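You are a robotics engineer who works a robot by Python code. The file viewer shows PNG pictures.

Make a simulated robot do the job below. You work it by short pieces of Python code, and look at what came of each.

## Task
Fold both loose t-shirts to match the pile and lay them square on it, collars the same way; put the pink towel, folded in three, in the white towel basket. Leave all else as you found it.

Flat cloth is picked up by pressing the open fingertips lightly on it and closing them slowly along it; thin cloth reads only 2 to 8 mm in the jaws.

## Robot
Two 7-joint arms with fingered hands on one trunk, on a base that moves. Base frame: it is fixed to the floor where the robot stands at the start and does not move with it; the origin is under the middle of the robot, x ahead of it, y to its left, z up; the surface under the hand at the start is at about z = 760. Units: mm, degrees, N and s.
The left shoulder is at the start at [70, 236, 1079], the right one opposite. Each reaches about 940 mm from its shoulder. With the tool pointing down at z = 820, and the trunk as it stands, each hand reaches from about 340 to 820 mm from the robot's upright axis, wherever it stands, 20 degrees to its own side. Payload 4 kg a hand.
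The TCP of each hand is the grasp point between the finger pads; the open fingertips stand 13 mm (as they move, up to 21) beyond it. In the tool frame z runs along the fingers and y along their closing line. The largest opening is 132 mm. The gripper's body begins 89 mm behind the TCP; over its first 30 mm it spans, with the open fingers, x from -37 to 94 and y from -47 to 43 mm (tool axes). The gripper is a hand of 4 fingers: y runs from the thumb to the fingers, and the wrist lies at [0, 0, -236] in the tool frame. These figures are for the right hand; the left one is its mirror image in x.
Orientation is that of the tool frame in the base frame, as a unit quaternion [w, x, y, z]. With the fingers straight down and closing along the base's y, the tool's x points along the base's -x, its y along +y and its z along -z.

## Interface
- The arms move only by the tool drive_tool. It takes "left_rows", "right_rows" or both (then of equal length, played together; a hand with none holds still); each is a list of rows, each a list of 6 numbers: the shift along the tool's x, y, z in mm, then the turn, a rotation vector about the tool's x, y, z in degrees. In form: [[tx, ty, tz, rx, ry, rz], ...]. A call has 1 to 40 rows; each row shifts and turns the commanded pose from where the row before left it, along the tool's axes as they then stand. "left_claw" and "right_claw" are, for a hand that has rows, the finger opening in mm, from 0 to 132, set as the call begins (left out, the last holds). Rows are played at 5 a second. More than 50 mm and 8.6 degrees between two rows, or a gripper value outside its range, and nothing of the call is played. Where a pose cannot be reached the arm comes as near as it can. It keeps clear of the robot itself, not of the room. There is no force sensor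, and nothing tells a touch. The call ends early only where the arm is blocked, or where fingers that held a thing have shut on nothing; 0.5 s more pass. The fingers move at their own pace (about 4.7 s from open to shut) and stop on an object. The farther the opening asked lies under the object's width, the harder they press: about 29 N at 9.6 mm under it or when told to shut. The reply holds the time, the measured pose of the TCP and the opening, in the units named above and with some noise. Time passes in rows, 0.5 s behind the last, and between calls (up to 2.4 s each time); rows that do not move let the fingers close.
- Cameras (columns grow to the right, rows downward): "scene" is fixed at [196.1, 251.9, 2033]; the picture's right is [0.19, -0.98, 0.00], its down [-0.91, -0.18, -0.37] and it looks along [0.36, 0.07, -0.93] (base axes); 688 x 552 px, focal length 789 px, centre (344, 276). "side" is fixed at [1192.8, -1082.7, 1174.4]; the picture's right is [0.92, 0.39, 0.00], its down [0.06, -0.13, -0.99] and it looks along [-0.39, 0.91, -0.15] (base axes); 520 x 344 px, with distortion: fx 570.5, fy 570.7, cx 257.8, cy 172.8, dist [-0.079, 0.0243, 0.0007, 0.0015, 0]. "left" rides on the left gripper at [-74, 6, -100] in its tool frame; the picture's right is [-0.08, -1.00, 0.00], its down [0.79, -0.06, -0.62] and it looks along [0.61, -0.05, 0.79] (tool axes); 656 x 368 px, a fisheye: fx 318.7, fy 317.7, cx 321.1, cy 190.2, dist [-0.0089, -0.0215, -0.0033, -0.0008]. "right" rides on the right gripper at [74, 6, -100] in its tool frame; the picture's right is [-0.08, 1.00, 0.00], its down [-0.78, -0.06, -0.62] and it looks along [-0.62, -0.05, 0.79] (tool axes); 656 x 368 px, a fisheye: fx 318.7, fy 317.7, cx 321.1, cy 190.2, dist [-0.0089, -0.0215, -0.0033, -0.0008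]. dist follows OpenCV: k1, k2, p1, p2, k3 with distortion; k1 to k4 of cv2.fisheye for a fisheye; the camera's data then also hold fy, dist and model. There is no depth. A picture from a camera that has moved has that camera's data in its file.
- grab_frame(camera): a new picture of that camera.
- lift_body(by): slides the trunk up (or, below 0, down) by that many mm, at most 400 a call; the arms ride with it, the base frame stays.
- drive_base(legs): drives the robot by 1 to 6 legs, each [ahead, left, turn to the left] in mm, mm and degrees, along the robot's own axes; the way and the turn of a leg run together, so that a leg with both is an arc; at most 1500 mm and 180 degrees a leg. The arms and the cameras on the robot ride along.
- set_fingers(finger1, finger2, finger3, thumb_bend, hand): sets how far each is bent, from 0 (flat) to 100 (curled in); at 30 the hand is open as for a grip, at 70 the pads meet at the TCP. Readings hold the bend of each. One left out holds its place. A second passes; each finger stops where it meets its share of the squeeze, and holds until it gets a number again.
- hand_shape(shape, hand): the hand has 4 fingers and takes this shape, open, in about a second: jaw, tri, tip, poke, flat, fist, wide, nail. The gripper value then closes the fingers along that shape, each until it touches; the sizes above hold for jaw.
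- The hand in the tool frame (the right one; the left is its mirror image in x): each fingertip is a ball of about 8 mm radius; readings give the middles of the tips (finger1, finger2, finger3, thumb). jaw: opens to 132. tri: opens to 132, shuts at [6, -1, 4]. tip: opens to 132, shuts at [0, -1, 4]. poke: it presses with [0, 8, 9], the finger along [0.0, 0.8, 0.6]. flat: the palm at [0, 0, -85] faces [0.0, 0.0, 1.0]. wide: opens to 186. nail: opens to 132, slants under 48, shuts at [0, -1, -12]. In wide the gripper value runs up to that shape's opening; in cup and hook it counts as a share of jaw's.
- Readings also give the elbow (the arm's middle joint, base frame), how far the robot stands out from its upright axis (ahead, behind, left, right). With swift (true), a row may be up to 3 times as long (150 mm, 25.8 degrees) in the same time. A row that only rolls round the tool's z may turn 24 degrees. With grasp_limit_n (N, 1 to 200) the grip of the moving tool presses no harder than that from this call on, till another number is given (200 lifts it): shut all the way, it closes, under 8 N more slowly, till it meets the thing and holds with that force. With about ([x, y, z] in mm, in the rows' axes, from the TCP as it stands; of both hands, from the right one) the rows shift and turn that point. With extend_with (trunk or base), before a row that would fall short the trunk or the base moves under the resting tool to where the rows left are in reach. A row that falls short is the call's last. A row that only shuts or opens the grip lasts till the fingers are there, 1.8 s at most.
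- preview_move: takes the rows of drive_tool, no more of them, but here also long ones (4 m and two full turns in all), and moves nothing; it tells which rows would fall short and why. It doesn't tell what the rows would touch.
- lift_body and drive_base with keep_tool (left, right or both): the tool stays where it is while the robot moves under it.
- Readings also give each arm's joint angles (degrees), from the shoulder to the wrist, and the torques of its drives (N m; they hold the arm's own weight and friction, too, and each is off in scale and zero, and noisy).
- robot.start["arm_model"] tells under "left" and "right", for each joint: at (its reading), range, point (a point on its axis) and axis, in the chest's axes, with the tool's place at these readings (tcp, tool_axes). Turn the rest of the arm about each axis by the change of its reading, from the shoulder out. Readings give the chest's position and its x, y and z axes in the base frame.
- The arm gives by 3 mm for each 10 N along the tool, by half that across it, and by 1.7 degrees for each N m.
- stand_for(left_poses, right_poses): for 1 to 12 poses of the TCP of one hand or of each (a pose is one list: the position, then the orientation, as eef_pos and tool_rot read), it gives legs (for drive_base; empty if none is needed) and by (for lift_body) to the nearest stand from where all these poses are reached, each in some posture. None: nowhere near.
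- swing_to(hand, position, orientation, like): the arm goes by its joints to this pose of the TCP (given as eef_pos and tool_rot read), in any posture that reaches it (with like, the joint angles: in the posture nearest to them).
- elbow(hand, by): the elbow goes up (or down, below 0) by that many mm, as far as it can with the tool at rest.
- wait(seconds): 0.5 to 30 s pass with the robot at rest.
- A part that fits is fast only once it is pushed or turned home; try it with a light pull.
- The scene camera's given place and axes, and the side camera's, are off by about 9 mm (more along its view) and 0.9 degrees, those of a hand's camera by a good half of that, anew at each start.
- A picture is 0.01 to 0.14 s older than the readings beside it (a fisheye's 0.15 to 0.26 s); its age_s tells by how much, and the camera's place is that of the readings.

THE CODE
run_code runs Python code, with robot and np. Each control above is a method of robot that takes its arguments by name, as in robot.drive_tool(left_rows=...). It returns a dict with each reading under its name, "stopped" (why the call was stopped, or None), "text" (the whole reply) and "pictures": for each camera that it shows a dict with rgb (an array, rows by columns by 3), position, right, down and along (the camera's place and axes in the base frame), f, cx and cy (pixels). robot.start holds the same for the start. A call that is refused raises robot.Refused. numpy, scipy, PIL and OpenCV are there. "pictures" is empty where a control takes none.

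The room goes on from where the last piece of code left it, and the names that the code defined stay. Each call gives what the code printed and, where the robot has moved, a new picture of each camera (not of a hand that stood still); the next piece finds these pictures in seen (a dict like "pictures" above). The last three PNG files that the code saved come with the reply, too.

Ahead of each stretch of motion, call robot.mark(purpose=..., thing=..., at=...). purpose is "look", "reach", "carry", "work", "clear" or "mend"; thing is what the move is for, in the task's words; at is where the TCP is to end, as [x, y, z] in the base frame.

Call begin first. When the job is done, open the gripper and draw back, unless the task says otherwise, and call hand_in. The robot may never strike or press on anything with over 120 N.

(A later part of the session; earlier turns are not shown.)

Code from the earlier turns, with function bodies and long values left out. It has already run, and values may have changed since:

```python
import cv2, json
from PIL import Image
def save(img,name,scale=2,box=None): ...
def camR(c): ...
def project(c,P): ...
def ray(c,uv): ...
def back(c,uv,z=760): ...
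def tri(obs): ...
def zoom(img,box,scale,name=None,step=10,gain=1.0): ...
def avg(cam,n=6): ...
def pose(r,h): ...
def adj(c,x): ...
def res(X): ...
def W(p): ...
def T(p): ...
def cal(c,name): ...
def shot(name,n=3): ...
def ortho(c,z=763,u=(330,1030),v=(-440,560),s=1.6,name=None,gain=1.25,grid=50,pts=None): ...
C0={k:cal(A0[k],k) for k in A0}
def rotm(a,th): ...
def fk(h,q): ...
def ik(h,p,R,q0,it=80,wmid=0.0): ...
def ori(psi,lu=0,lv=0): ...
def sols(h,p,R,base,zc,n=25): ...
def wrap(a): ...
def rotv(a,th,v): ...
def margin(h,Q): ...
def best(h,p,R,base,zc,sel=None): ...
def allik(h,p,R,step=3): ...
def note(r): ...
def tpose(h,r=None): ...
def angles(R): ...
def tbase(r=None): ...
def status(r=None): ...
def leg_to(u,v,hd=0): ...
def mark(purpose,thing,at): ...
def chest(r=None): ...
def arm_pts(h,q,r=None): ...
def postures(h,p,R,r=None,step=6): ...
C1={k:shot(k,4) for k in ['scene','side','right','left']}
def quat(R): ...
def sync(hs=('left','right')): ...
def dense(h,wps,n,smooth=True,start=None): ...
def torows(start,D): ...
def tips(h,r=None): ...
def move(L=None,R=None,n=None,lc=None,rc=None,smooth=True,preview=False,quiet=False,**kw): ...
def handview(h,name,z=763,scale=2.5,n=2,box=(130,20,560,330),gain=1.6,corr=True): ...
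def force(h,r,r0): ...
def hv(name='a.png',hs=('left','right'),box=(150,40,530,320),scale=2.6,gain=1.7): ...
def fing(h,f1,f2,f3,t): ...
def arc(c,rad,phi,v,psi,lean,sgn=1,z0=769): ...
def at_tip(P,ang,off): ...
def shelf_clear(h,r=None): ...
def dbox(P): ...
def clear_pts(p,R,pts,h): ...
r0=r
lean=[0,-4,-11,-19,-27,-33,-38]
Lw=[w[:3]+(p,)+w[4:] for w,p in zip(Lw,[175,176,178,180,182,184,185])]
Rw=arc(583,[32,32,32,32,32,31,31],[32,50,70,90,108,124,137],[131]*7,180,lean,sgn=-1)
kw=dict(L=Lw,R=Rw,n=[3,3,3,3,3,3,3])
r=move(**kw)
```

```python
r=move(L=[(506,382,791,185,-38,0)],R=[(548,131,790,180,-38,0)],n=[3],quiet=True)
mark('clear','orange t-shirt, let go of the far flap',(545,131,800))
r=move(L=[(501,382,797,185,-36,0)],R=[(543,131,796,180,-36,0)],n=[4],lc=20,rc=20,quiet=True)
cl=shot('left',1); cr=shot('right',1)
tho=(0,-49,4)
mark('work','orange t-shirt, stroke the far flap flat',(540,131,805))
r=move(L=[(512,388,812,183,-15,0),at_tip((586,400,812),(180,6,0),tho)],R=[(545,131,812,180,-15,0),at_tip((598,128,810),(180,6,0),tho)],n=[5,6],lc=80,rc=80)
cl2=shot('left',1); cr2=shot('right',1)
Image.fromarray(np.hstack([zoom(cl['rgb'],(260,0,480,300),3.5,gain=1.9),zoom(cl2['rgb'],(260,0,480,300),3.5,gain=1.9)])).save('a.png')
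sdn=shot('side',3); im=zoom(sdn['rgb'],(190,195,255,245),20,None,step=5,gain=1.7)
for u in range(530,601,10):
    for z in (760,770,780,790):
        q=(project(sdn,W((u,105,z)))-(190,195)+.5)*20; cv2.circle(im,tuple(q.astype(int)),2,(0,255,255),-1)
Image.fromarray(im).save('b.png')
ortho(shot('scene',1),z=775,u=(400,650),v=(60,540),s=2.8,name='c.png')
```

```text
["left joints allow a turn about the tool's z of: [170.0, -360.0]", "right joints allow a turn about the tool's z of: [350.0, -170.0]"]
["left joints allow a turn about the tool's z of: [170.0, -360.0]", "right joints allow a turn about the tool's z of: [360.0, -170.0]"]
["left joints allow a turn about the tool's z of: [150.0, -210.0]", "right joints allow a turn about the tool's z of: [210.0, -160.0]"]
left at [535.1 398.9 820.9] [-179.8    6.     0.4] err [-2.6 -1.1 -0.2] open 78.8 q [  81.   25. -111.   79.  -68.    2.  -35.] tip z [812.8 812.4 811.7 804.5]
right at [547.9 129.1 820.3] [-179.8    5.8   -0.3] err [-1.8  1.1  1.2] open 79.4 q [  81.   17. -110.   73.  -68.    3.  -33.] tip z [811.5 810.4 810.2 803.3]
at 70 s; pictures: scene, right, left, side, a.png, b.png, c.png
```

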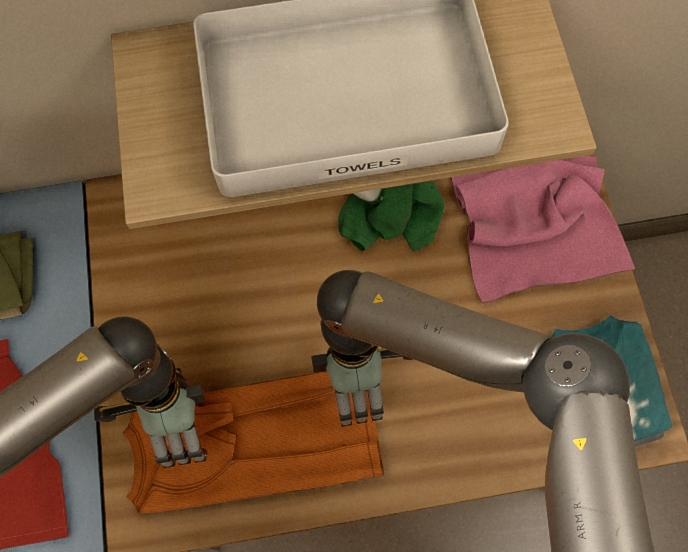

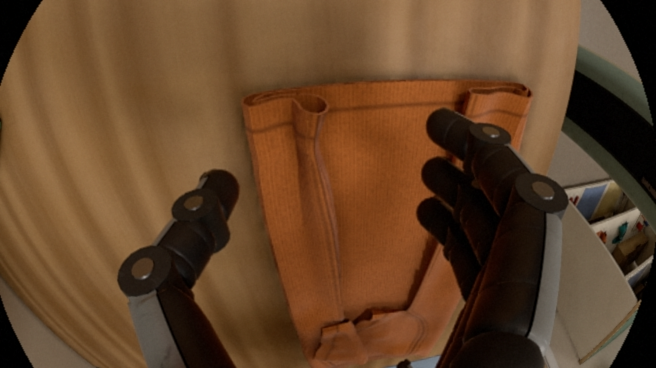

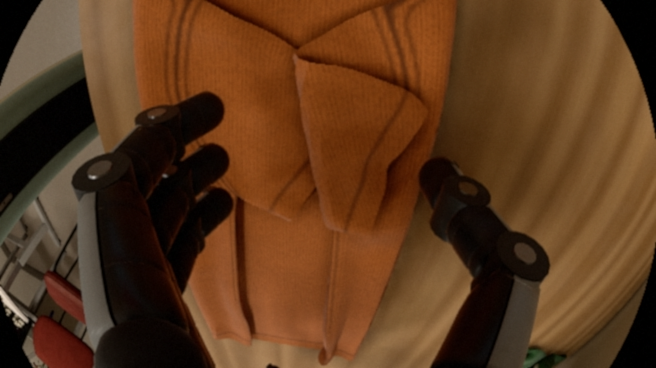

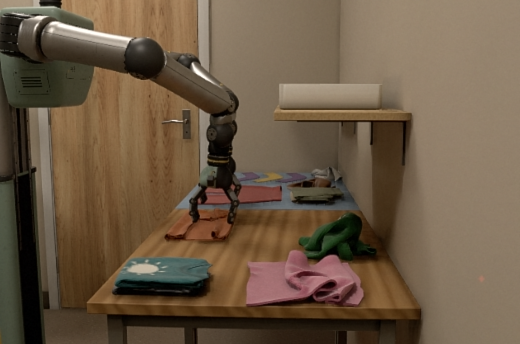

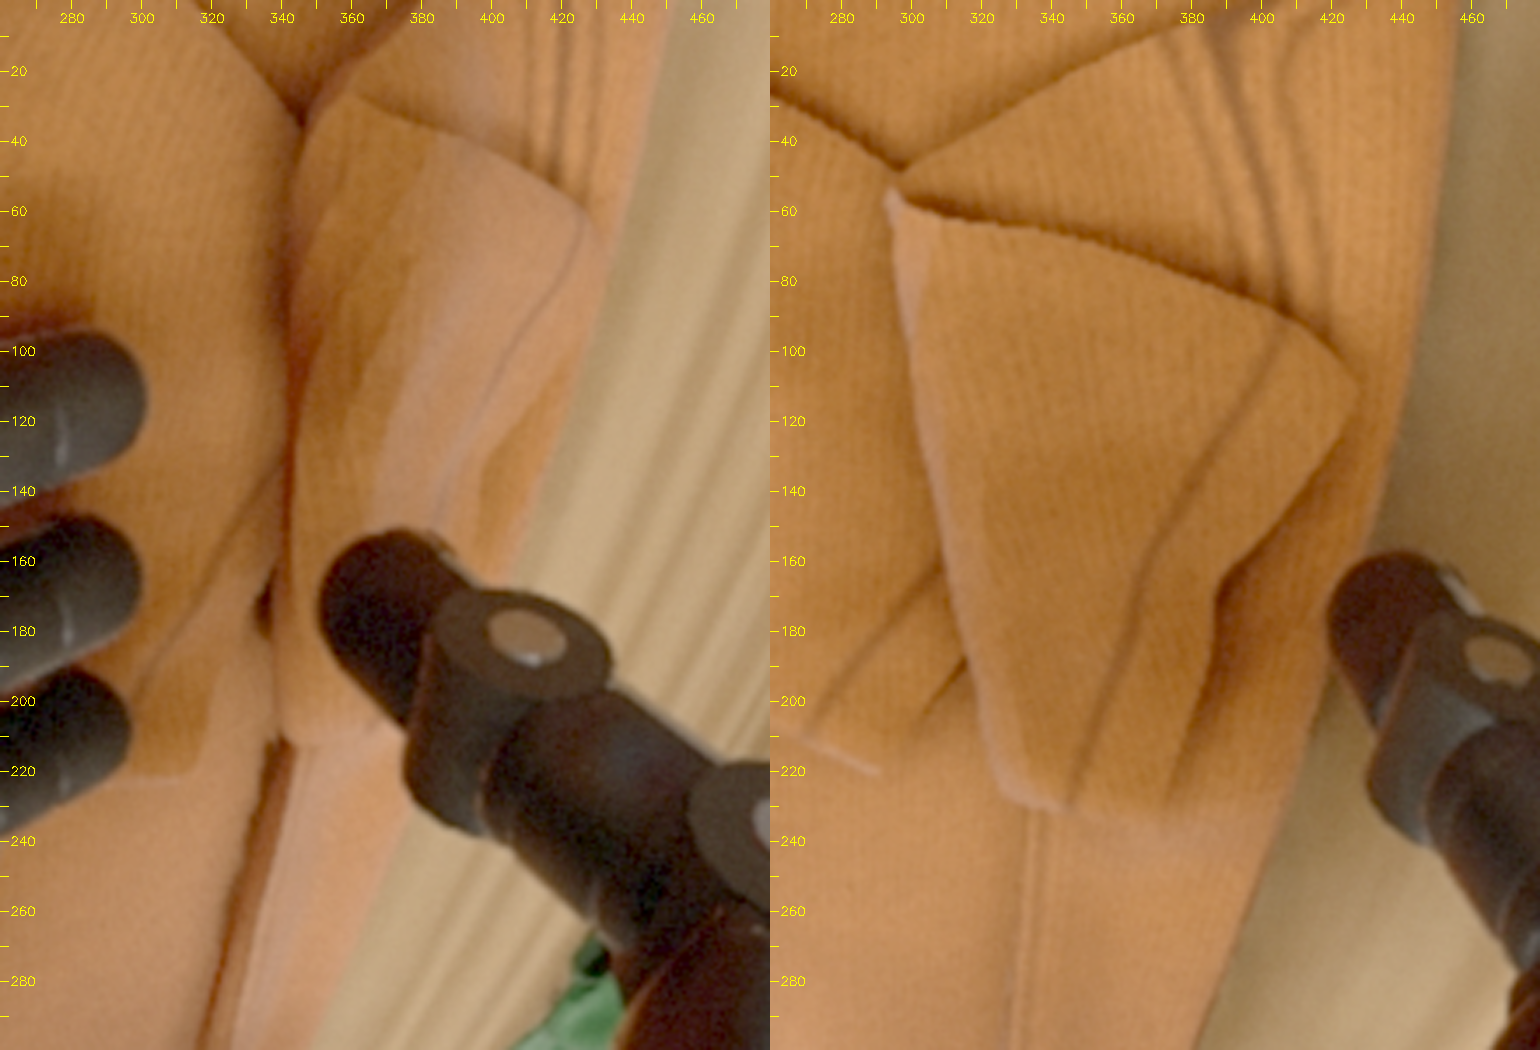

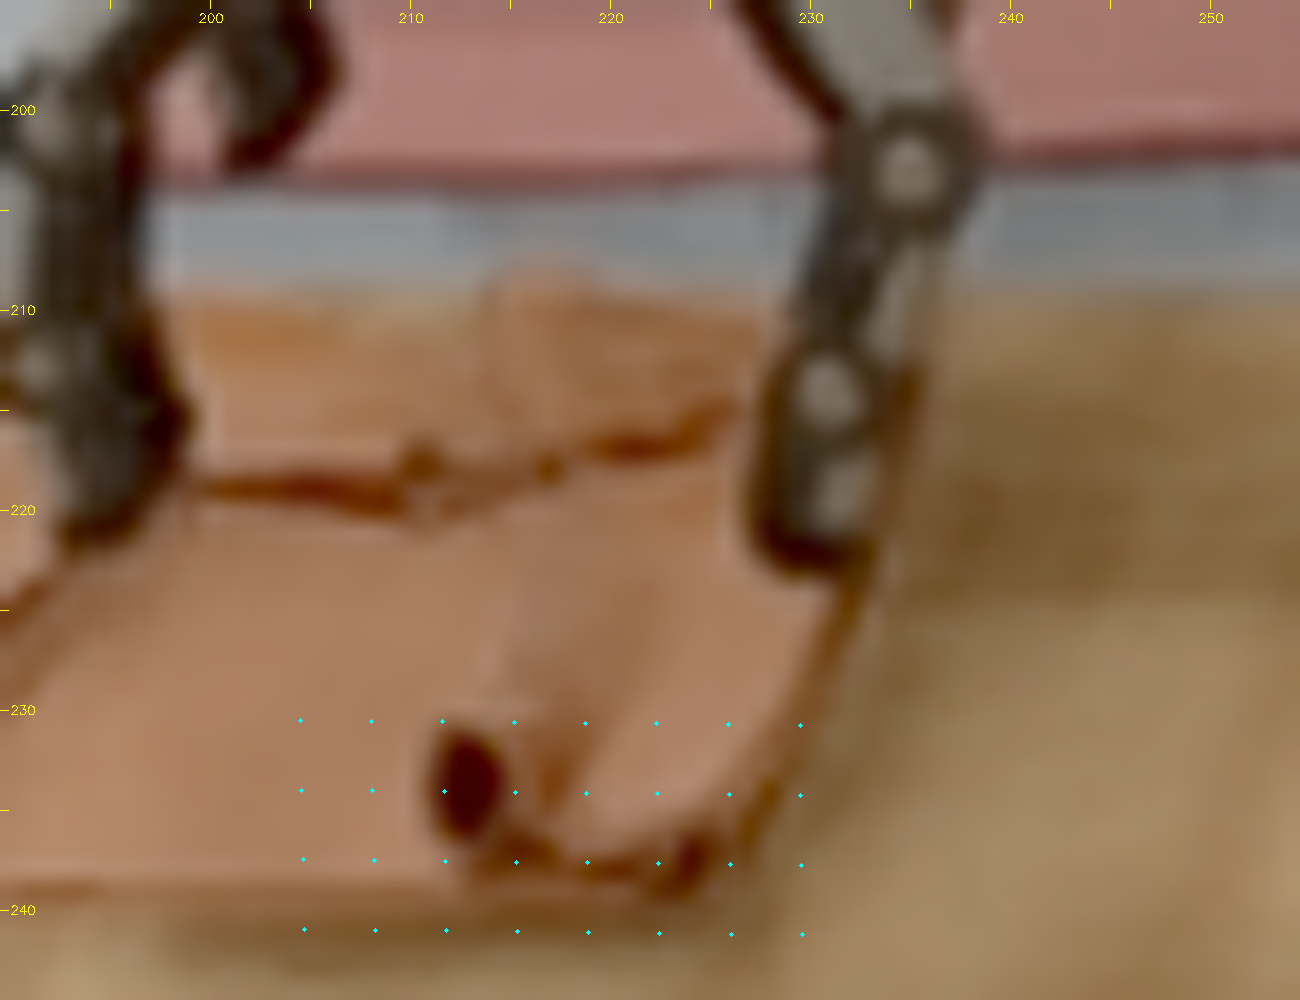

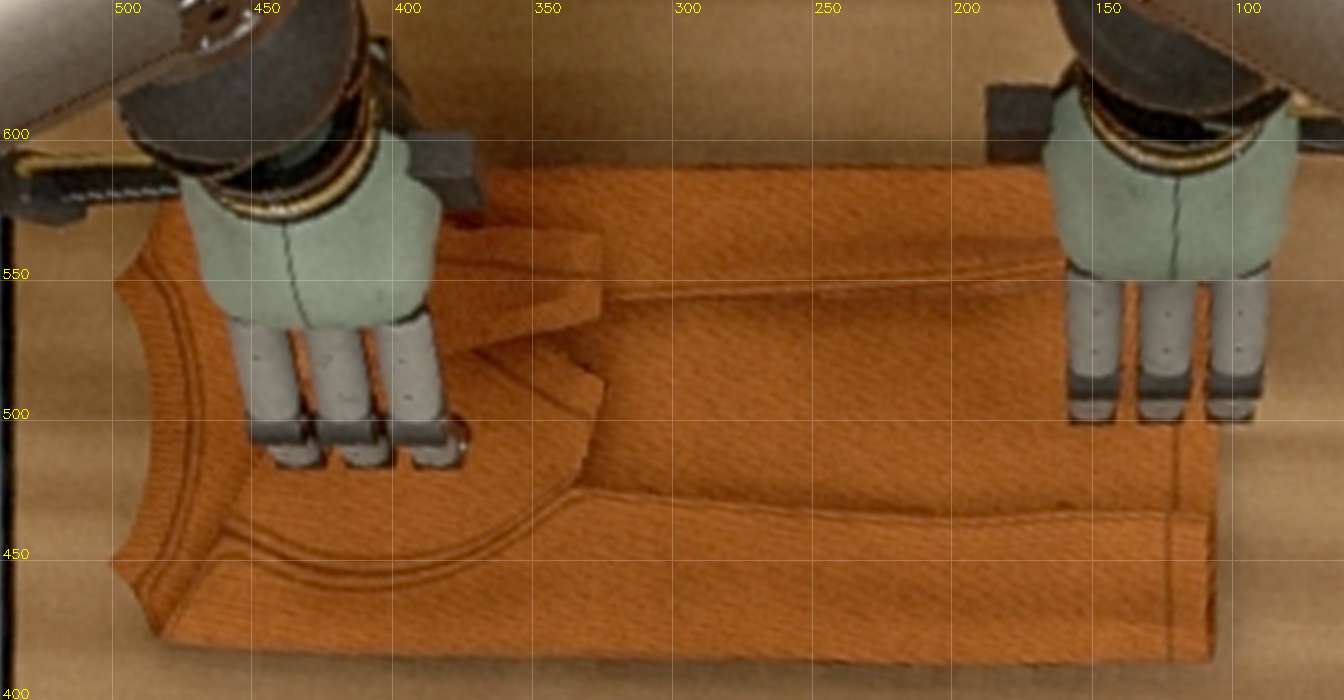

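```python
A=(180,6,0)
Lp=[(585,388,786),(568,388,780),(545,388,783),(520,388,786),(497,388,783),(478,388,780),(468,388,808)]
Rp=[(580,128,790),(568,128,785),(558,128,785),(546,128,781),(536,128,775),(527,128,773),(517,128,805)]
r=move(L=[at_tip(p,A,tho) for p in Lp],R=[at_tip(p,A,tho) for p in Rp],n=[3,2,2,2,2,2,3])
ortho(shot('scene',1),z=770,u=(380,650),v=(60,540),s=2.8,name='c.png')
```

```text
["left joints allow a turn about the tool's z of: [160.0, -190.0]", "right joints allow a turn about the tool's z of: [200.0, -160.0]"]
left at [417.  386.9 816.7] [-179.8    6.1    0.3] err [-2.7 -1.1 -0.4] open 78.8 q [  79.   32. -111.  105.  -68.  -10.  -18.] tip z [808.7 808.2 807.6 800.2]
right at [467.  128.8 815.8] [-179.8    5.8   -0.3] err [-1.7  0.8  1.7] open 79.4 q [  80.   24. -110.   92.  -68.   -5.  -22.] tip z [807.  805.9 805.7 798.8]
at 74 s; pictures: scene, right, left, side, c.png
```

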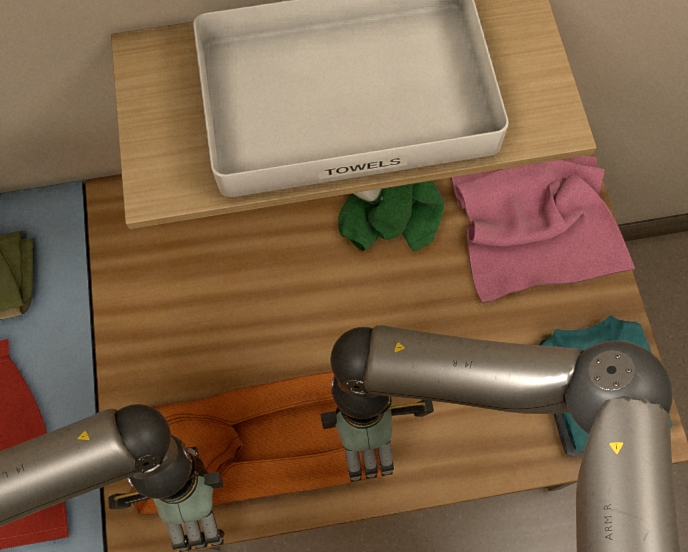

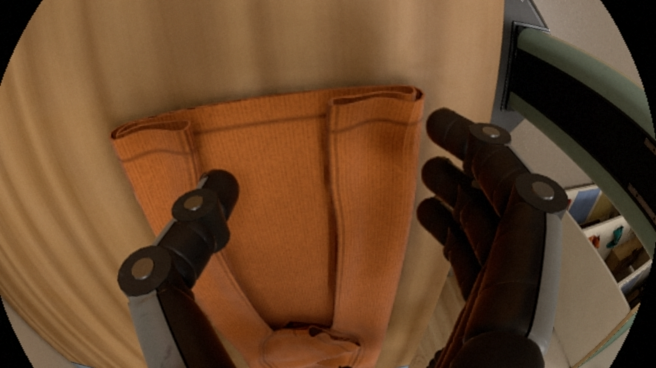

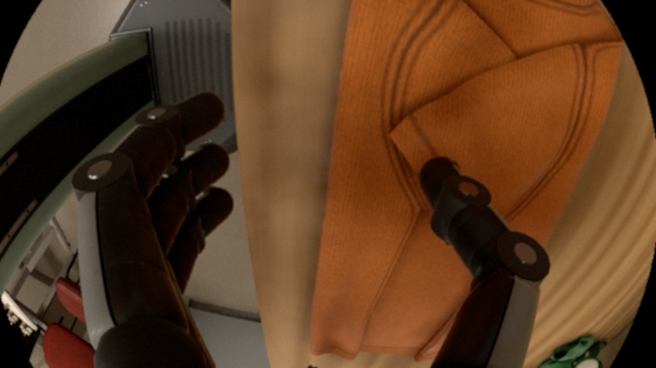

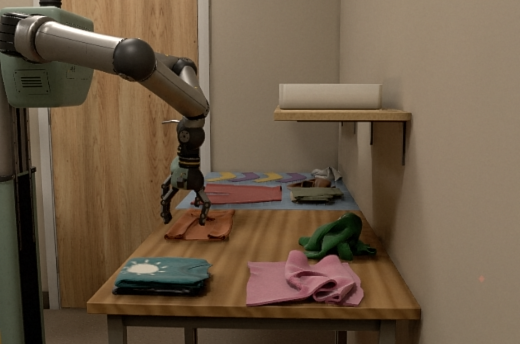

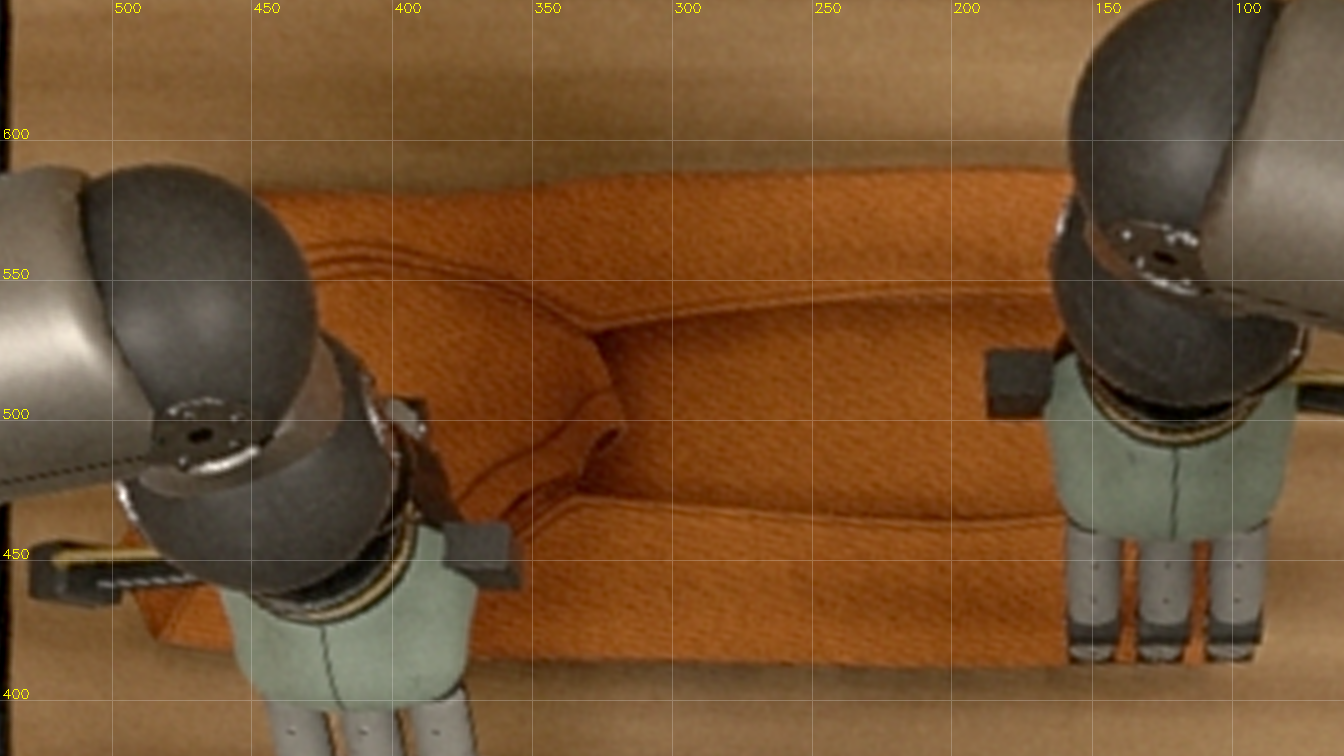

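```python
cl=shot('left',1); cr=shot('right',1)
ims=[ortho(c,z=0,u=(-1200,1100),v=(-1500,900),s=0.3,grid=200,gain=1.6) for c in (C0['right'],C0['left'],C1['left'])]
Image.fromarray(np.hstack(ims)).save('a.png')
def pair(c,psi,lean,half=57,splay=5):
    """two hands side by side; lean>0 = wrists toward the thumbs' side"""
    a=np.radians(psi); f=np.array([np.cos(a),np.sin(a)]); l=np.array([np.sin(a),-np.cos(a)])  # l: toward the left hand
    out=[]
    for s in (1,-1):
        p=np.array(c[:2])+s*half*l; ln=-lean*f+s*splay*l
        out.append((p[0],p[1],c[2],psi,ln[0],ln[1]))
    return out
def bottleneck(h,D,base,zcs,q0=None,sel=lambda Q:(Q[:,2]<-40)&(Q[:,1]<90)):
    res=[]
    for d,zc in zip(D,zcs):
        b=best(h,d[:3],ori(*d[3:]),base,zc,sel); res.append(None if b is None else (b[0],b[1]))
    return res
for zc in (1318,1458):
  print('chest',zc)
  for c,psi,lean in [((500,460,775),90,0),((500,430,870),90,-5),((500,350,1000),90,-20),((500,280,1120),90,-30),((510,250,1180),90,-35),((540,245,1185),135,-35),((580,240,1185),180,-35),((580,240,1185),180,-15),((580,240,1185),180,-55)]:
    a,b=pair(c,psi,lean); print(c,psi,lean,bottleneck('left',[a],(3,240,0),[zc]),bottleneck('right',[b],(3,240,0),[zc]))
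```

```text
chest 1318
(500, 460, 775) 90 0 [(25, [81, 24, -122, 68, -57, 9, -132])] [None]
(500, 430, 870) 90 -5 [(24, [92, 29, -121, 81, -60, 13, -126])] [None]
(500, 350, 1000) 90 -20 [(29, [104, 33, -117, 91, -55, 26, -117])] [None]
(500, 280, 1120) 90 -30 [(31, [115, 31, -116, 94, -47, 37, -105])] [None]
(510, 250, 1180) 90 -35 [(35, [117, 30, -112, 91, -46, 42, -102])] [None]
(540, 245, 1185) 135 -35 [(33, [118, 40, -105, 111, -51, 9, -57])] [(14, [145, -8, -120, 111, -70, 21, 60])]
(580, 240, 1185) 180 -35 [(23, [133, 22, -117, 116, -61, -4, 3])] [(23, [133, 22, -117, 116, -61, -4, 3])]
(580, 240, 1185) 180 -15 [(23, [136, 16, -124, 100, -55, 25, -6])] [(23, [136, 16, -124, 100, -55, 25, -6])]
(580, 240, 1185) 180 -55 [(16, [130, 18, -118, 128, -67, -32, 18])] [(16, [130, 18, -118, 128, -67, -32, 18])]
chest 1458
(500, 460, 775) 90 0 [(24, [60, 7, -123, 26, -50, 17, -147])] [None]
(500, 430, 870) 90 -5 [(29, [73, 21, -116, 59, -55, 8, -138])] [None]
(500, 350, 1000) 90 -20 [(32, [86, 29, -115, 80, -50, 17, -126])] [None]
(500, 280, 1120) 90 -30 [(33, [93, 32, -107, 89, -51, 23, -117])] [None]
(510, 250, 1180) 90 -35 [(38, [100, 31, -109, 90, -45, 29, -111])] [None]
(540, 245, 1185) 135 -35 [(34, [94, 42, -98, 110, -50, -8, -69])] [(10, [126, -13, -125, 110, -71, 4, 69])]
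(580, 240, 1185) 180 -35 [(24, [116, 19, -123, 116, -55, -23, 3])] [(24, [116, 19, -123, 116, -55, -23, 3])]
(580, 240, 1185) 180 -15 [(24, [114, 20, -117, 101, -60, 4, -9])] [(24, [114, 20, -117, 101, -60, 4, -9])]
(580, 240, 1185) 180 -55 [(21, [33, 23, -41, 123, -63, -85, -69])] [(21, [33, 23, -41, 123, -63, -85, -69])]
at 74 s; pictures: none, as the robot has not moved
```

```python
for base in [(3,380,0),(3,440,0),(3,500,0),(-20,520,-15)]:
  print('base',base)
  for c,psi,lean in [((500,460,775),90,0),((500,440,870),90,-5),((510,410,1000),95,-15),((520,390,1100),105,-25),((540,390,1170),120,-25),((560,410,1185),150,-25),((580,base[1],1185),180,-25)]:
    a,b=pair(c,psi,lean); print(' ',c,psi,lean,bottleneck('left',[a],base,[1318]),bottleneck('right',[b],base,[1318]))
Image.fromarray(np.hstack(ims)).save('a2.png')
```

```text
base (3, 380, 0)
  (500, 460, 775) 90 0 [(24, [79, 7, -120, 59, -60, 10, -123])] [(18, [72, -5, -111, 76, -66, -17, 81])]
  (500, 440, 870) 90 -5 [(26, [92, 12, -121, 75, -58, 16, -114])] [(16, [91, -7, -117, 89, -68, -3, 96])]
  (510, 410, 1000) 95 -15 [(27, [104, 20, -115, 86, -57, 23, -105])] [(11, [118, -12, -123, 97, -65, 20, 99])]
  (520, 390, 1100) 105 -25 [(34, [113, 28, -113, 94, -50, 27, -90])] [(8, [134, -15, -123, 100, -68, 32, 87])]
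  (540, 390, 1170) 120 -25 [(30, [124, 29, -117, 97, -49, 28, -72])] [(15, [143, -8, -122, 103, -66, 32, 69])]
  (560, 410, 1185) 150 -25 [(28, [128, 33, -115, 106, -56, 15, -42])] [(21, [141, 2, -120, 107, -63, 19, 39])]
  (580, 380, 1185) 180 -25 [(23, [132, 21, -116, 108, -61, 9, -3])] [(23, [132, 21, -116, 108, -61, 9, -3])]
base (3, 440, 0)
  (500, 460, 775) 90 0 [(21, [77, -2, -118, 50, -63, 11, -123])] [(24, [78, 3, -118, 87, -60, -15, 84])]
  (500, 440, 870) 90 -5 [(25, [91, 3, -121, 69, -59, 18, -111])] [(21, [98, -2, -126, 99, -59, -2, 99])]
  (510, 410, 1000) 95 -15 [(30, [105, 11, -117, 81, -53, 26, -99])] [(19, [120, -4, -126, 107, -63, 17, 99])]
  (520, 390, 1100) 105 -25 [(33, [113, 20, -114, 91, -47, 26, -84])] [(17, [135, -6, -125, 110, -67, 27, 87])]
  (540, 390, 1170) 120 -25 [(32, [120, 22, -111, 92, -52, 26, -69])] [(20, [147, -2, -127, 112, -61, 29, 69])]
  (560, 410, 1185) 150 -25 [(30, [127, 24, -114, 103, -54, 15, -36])] [(22, [143, 11, -124, 114, -62, 16, 36])]
  (580, 440, 1185) 180 -25 [(23, [132, 21, -116, 108, -61, 9, -3])] [(23, [132, 21, -116, 108, -61, 9, -3])]
base (3, 500, 0)
  (500, 460, 775) 90 0 [(10, [58, -13, -54, 21, -74, -46, -162])] [(26, [79, 12, -120, 94, -58, -18, 81])]
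  (500, 440, 870) 90 -5 [(17, [86, -6, -115, 57, -65, 17, -114])] [(19, [94, 11, -121, 105, -65, -9, 93])]
  (510, 410, 1000) 95 -15 [(26, [101, 3, -113, 73, -57, 25, -99])] [(20, [120, 5, -127, 114, -64, 12, 96])]
  (520, 390, 1100) 105 -25 [(34, [111, 11, -112, 85, -47, 26, -81])] [(14, [141, -2, -133, 118, -59, 25, 87])]
  (540, 390, 1170) 120 -25 [(34, [121, 12, -113, 88, -47, 27, -63])] [(15, [149, 6, -132, 119, -60, 25, 66])]
  (560, 410, 1185) 150 -25 [(31, [128, 15, -116, 98, -50, 16, -30])] [(18, [142, 21, -124, 119, -66, 12, 30])]
  (580, 500, 1185) 180 -25 [(23, [132, 21, -116, 108, -61, 9, -3])] [(23, [132, 21, -116, 108, -61, 9, -3])]
base (-20, 520, -15)
  (500, 460, 775) 90 0 [(25, [79, 6, -121, 55, -59, 13, -111])] [(21, [74, -2, -113, 76, -62, -15, 63])]
  (500, 440, 870) 90 -5 [(25, [92, 12, -122, 72, -56, 17, -102])] [(19, [93, -4, -120, 89, -64, -2, 78])]
  (510, 410, 1000) 95 -15 [(29, [103, 21, -116, 84, -55, 21, -93])] [(14, [117, -9, -124, 97, -64, 16, 81])]
  (520, 390, 1100) 105 -25 [(33, [113, 29, -114, 93, -49, 21, -78])] [(13, [130, -9, -122, 100, -71, 21, 69])]
  (540, 390, 1170) 120 -25 [(29, [124, 29, -118, 96, -49, 23, -60])] [(19, [139, -4, -123, 101, -65, 24, 51])]
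  (560, 410, 1185) 150 -25 [(26, [132, 30, -121, 106, -54, 13, -27])] [(23, [136, 7, -120, 102, -61, 14, 18])]
  (580, 520, 1185) 180 -25 [(18, [141, 37, -129, 117, -62, 8, 0])] [(24, [125, 2, -110, 87, -60, 13, -15])]
at 74 s; pictures: none, as the robot has not moved
```

```python
Image.fromarray(np.hstack(ims)).resize((1800,575)).save('a.png')
ortho(cl,z=768,u=(400,620),v=(380,520),s=5,name='b.png',gain=1.8,grid=20)
```

```text
at 74 s; pictures: a.png, b.png
```

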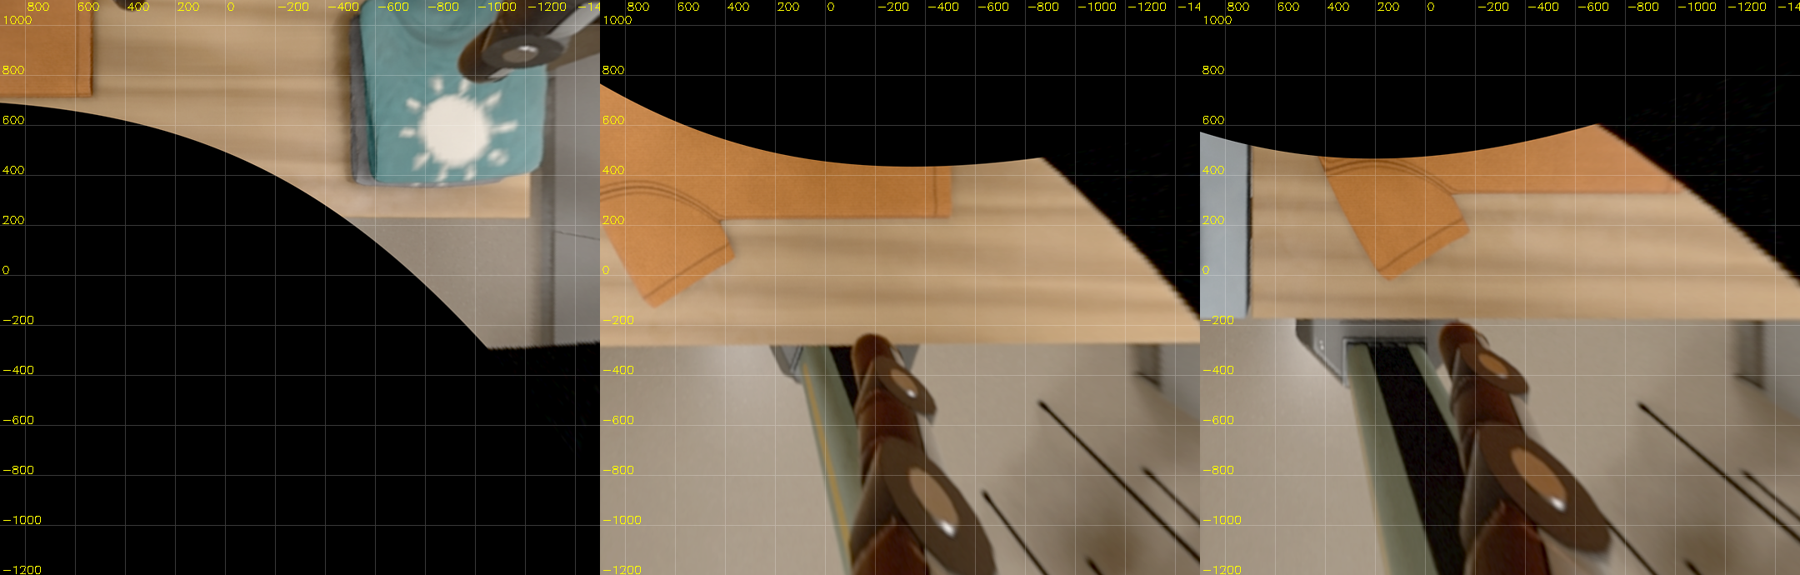

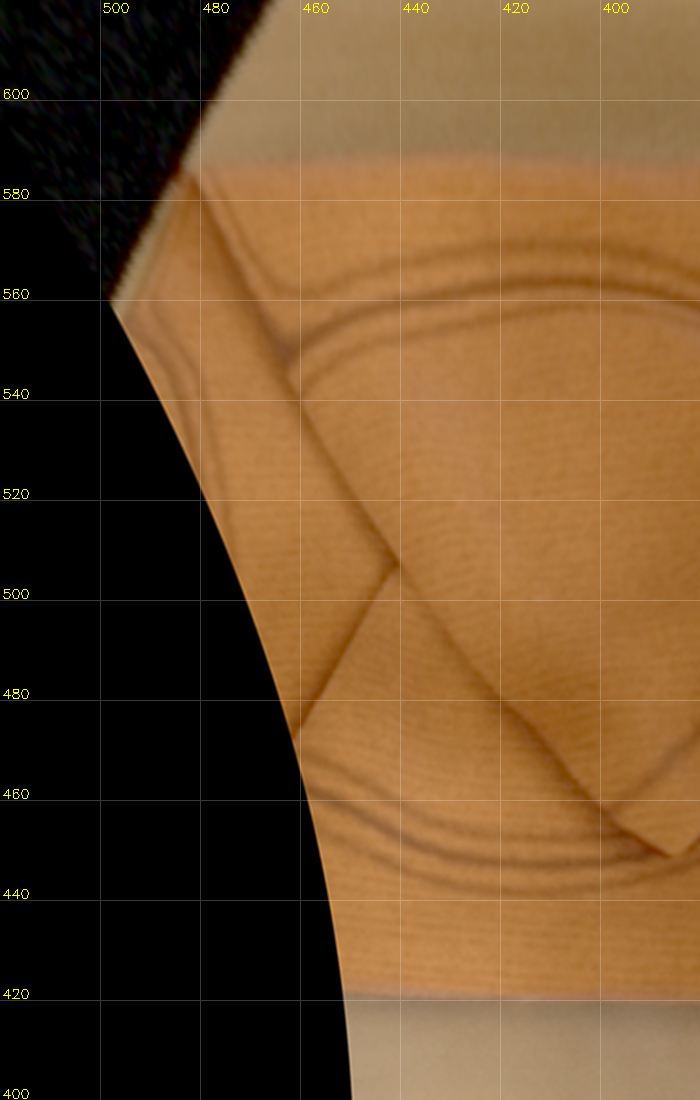

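```python
def drive(u,v,hd=0,**kw):
    b0=tbase(); r=note(robot.drive_base(legs=[leg_to(u,v,hd)],**kw)); sync()
    if 'cut short' in r['text'] or r['stopped']: print(r['text'].split('\n')[-1])
    status(); return r
mark('reach','orange t-shirt, shoulders',(500,460,790))
drive(3,435)
a,b=pair((502,460,795),90,-2.5,half=57,splay=5); print(a,b)
kw=dict(L=[(515,545,822,135,3,3),(556,470,810,97,5,2.5),a],R=[(450,385,820,135,0,3),(445,450,810,97,-5,2.5),b],n=[7,6,3])
move(**kw,preview=True)
```

```text
t 76.0 base [  5.8 439.   -0.1] chest z 1318.4
left [417.4 584.8 816.4] [-179.8    6.1    0.3] open 78.8 q [  78.6   32.2 -110.8  104.6  -67.8  -10.4  -18.5] elbow [ 377.   832.3 1246.9]
right [467.  327.  815.7] [-179.8    6.    -0.1] open 79.4 q [  79.6   23.5 -110.3   92.1  -67.9   -4.9  -21.9] elbow [ 397.1   89.2 1248. ]
(np.float64(559.0), np.float64(460.0), 795, 90, np.float64(5.0), np.float64(2.4999999999999996)) (np.float64(445.0), np.float64(460.0), 795, 90, np.float64(-5.0), np.float64(2.5000000000000004))
left rows 16 max step 17.7 7.3
right rows 16 max step 13.0 7.4
every row is in reach
at 76 s; pictures: scene, right, left, side
```

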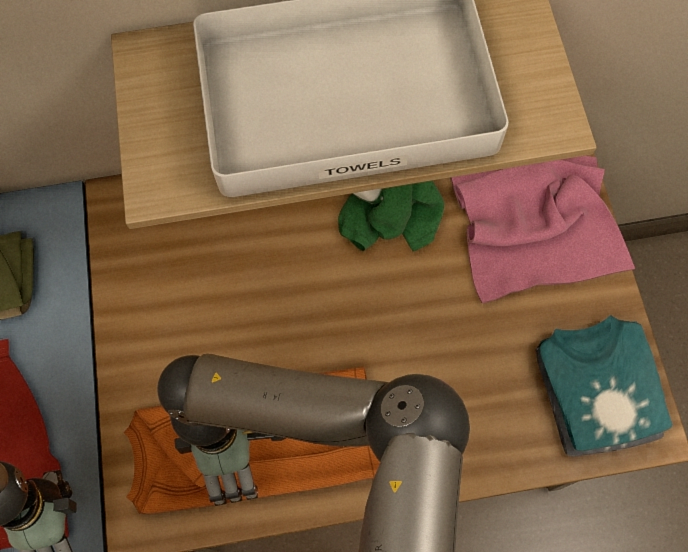

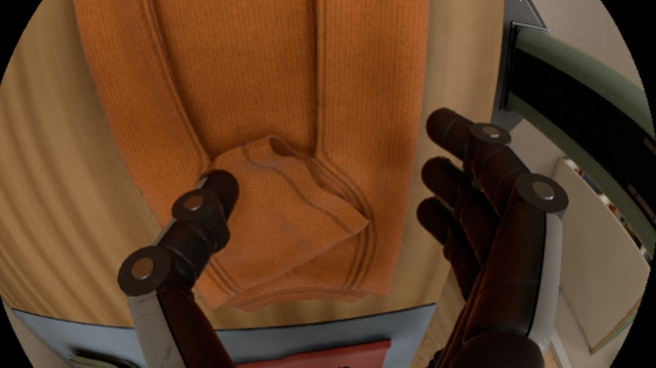

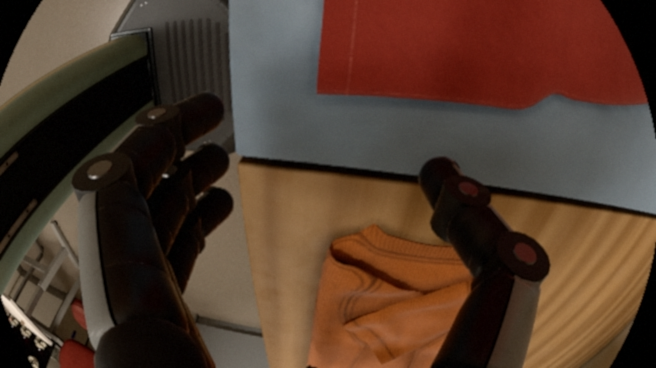

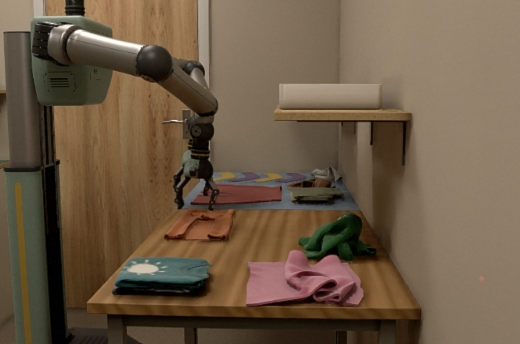

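```python
ortho(shot('scene',3),z=768,u=(400,620),v=(380,520),s=4.5,name='b.png',gain=1.4,grid=20)
a,b=pair((502,460,797),90,-0.5,half=57,splay=5)
kw=dict(L=[(515,545,822,135,3,2),(556,470,812,97,5,0.5),a],R=[(450,385,820,135,0,2),(445,450,812,97,-5,0.5),b],n=[7,6,3])
r=move(**kw,lc=30,rc=30); r0=r
cl,il=handview('left',None,z=765,n=1,scale=2.2); cr,ir=handview('right',None,z=765,n=1,scale=2.2)
Image.fromarray(np.hstack([il,ir])).save('a.png')
```

```text
["left joints allow a turn about the tool's z of: [0.0, -310.0]", "right joints allow a turn about the tool's z of: [0.0, -280.0]"]
left at [559.  458.3 797.6] [90.2  5.1  0.4] err [-0.  -1.7  0.6] open 31.2 q [  84.   -1. -125.   61.  -57.   15. -113.] tip z [782.3 784.3 786.6 787. ]
right at [445.  458.5 797. ] [89.9 -4.8  0.4] err [ 0.  -1.5 -0. ] open 28.9 q [  71.    6. -105.   88.  -72.  -23.   81.] tip z [781.3 782.2 786.  784.7]
at 80 s; pictures: scene, right, left, side, b.png, a.png
```

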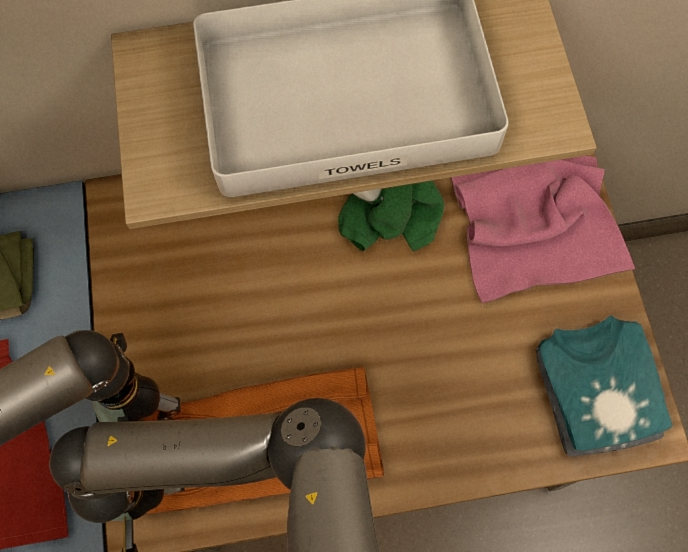

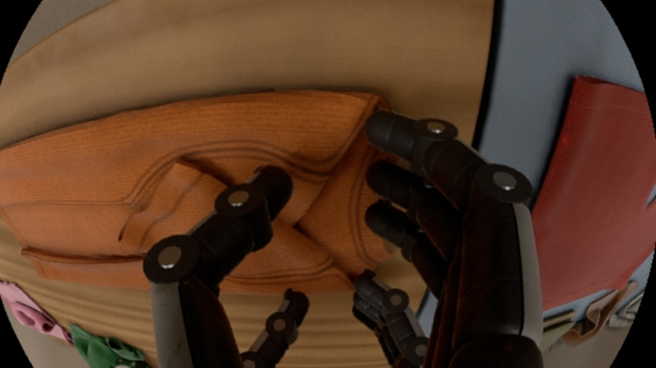

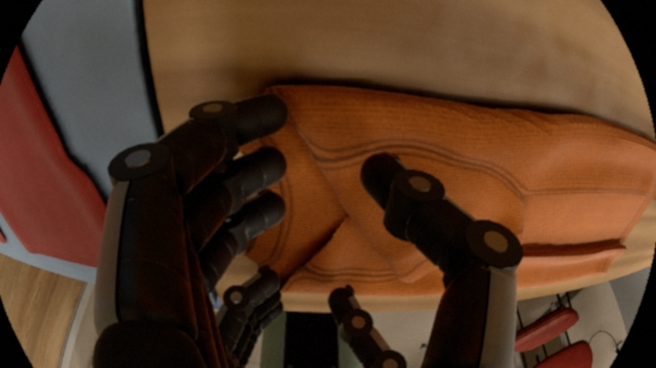

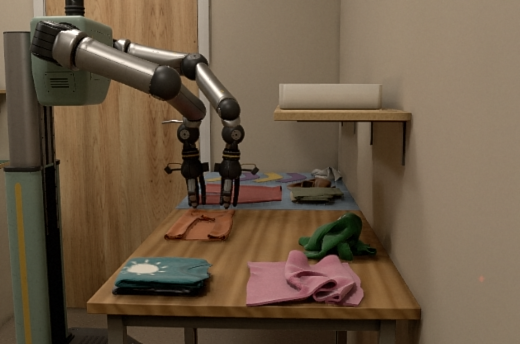

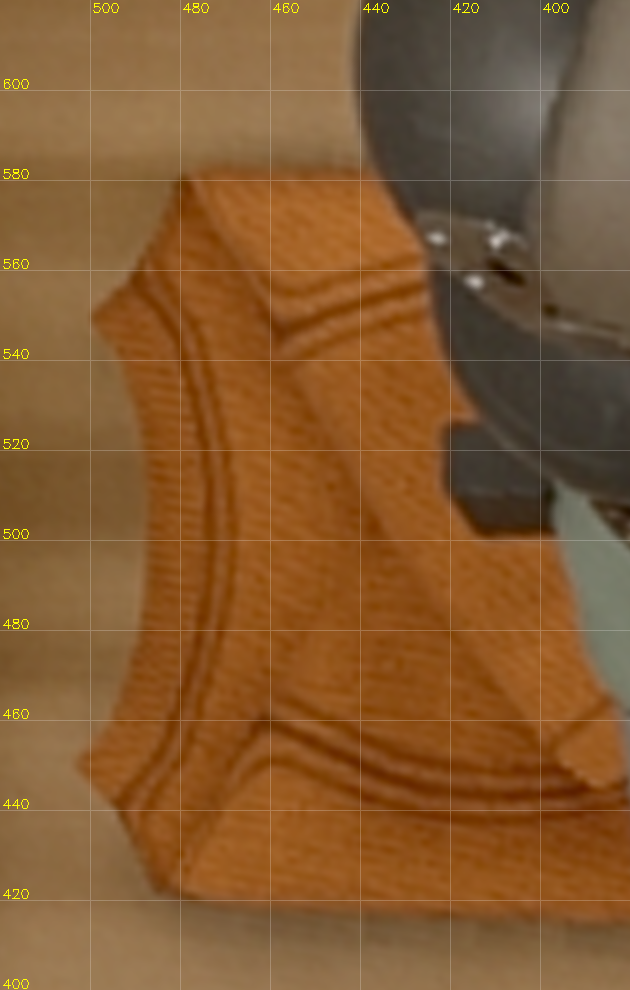

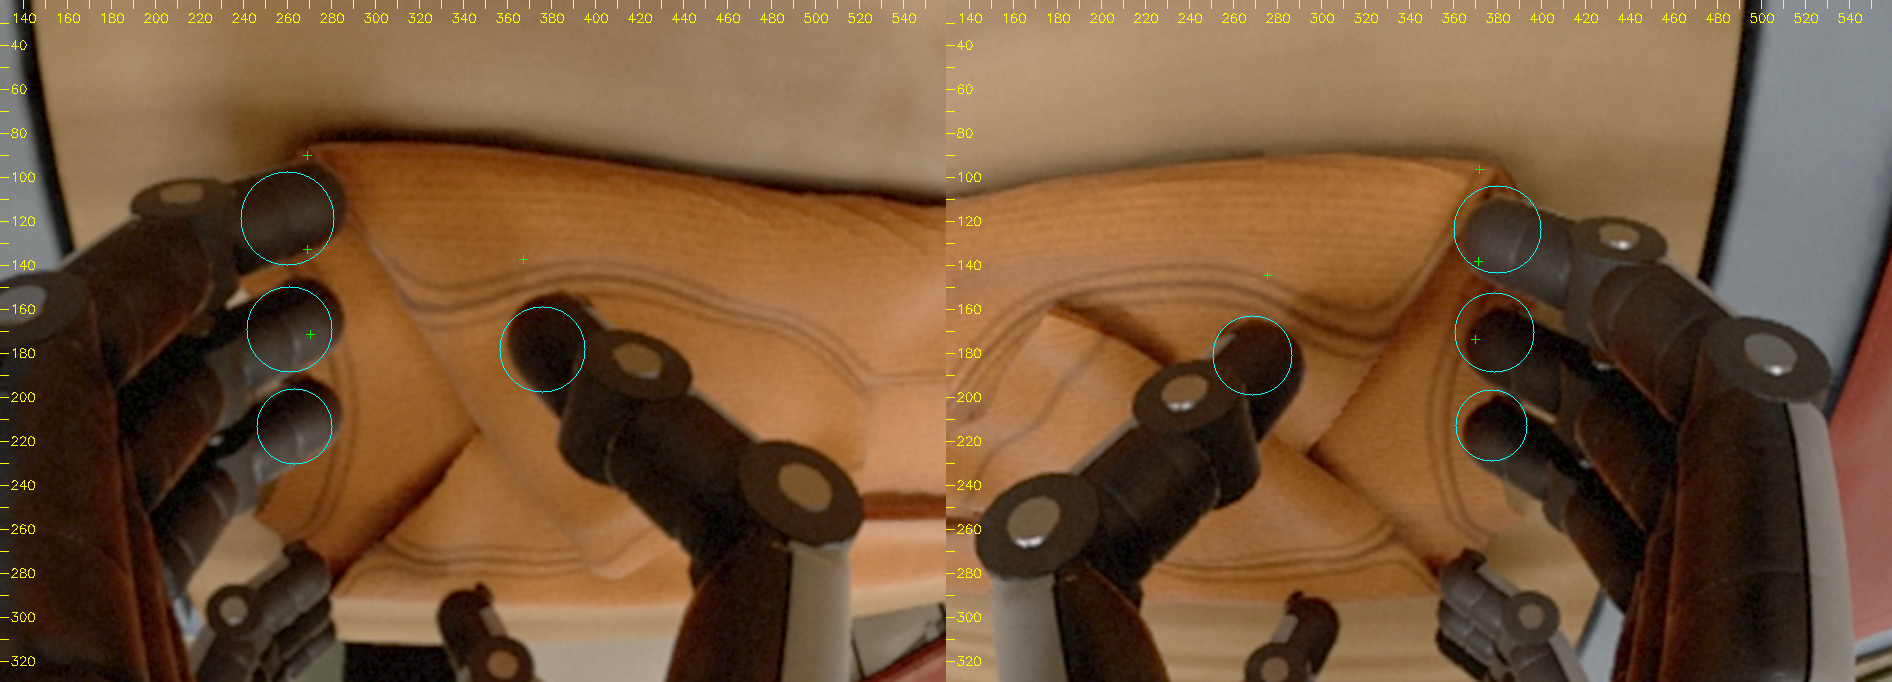

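```python
a,b=pair((501.5,460.5,773),90,-0.5,half=56.5,splay=3)
r=move(L=[a],R=[b],n=[5])
for h in ['left','right']: print(h,force(h,r,r0))
hv('b.png',scale=2.4)
```

```text
["left joints allow a turn about the tool's z of: [10.0, -360.0]", "right joints allow a turn about the tool's z of: [20.0, -270.0]"]
left at [558.7 458.8 775.3] [90.1  2.7  0.7] err [ 0.7 -1.7  2.3] open 31.2 q [  73.    3. -107.   55.  -67.   -2. -126.] tip z [760.3 761.8 763.1 764.8]
right at [445.3 459.2 775.7] [89.9 -3.2  0.6] err [ 0.3 -1.3  2.7] open 29.3 q [  69.    5. -106.   83.  -70.  -22.   77.] tip z [761.4 760.8 764.  763.5]
left [2.4 0.4 1.1]
right [-1.4 -1.6  9.3]
at 82 s; pictures: scene, right, left, side, b.png
```

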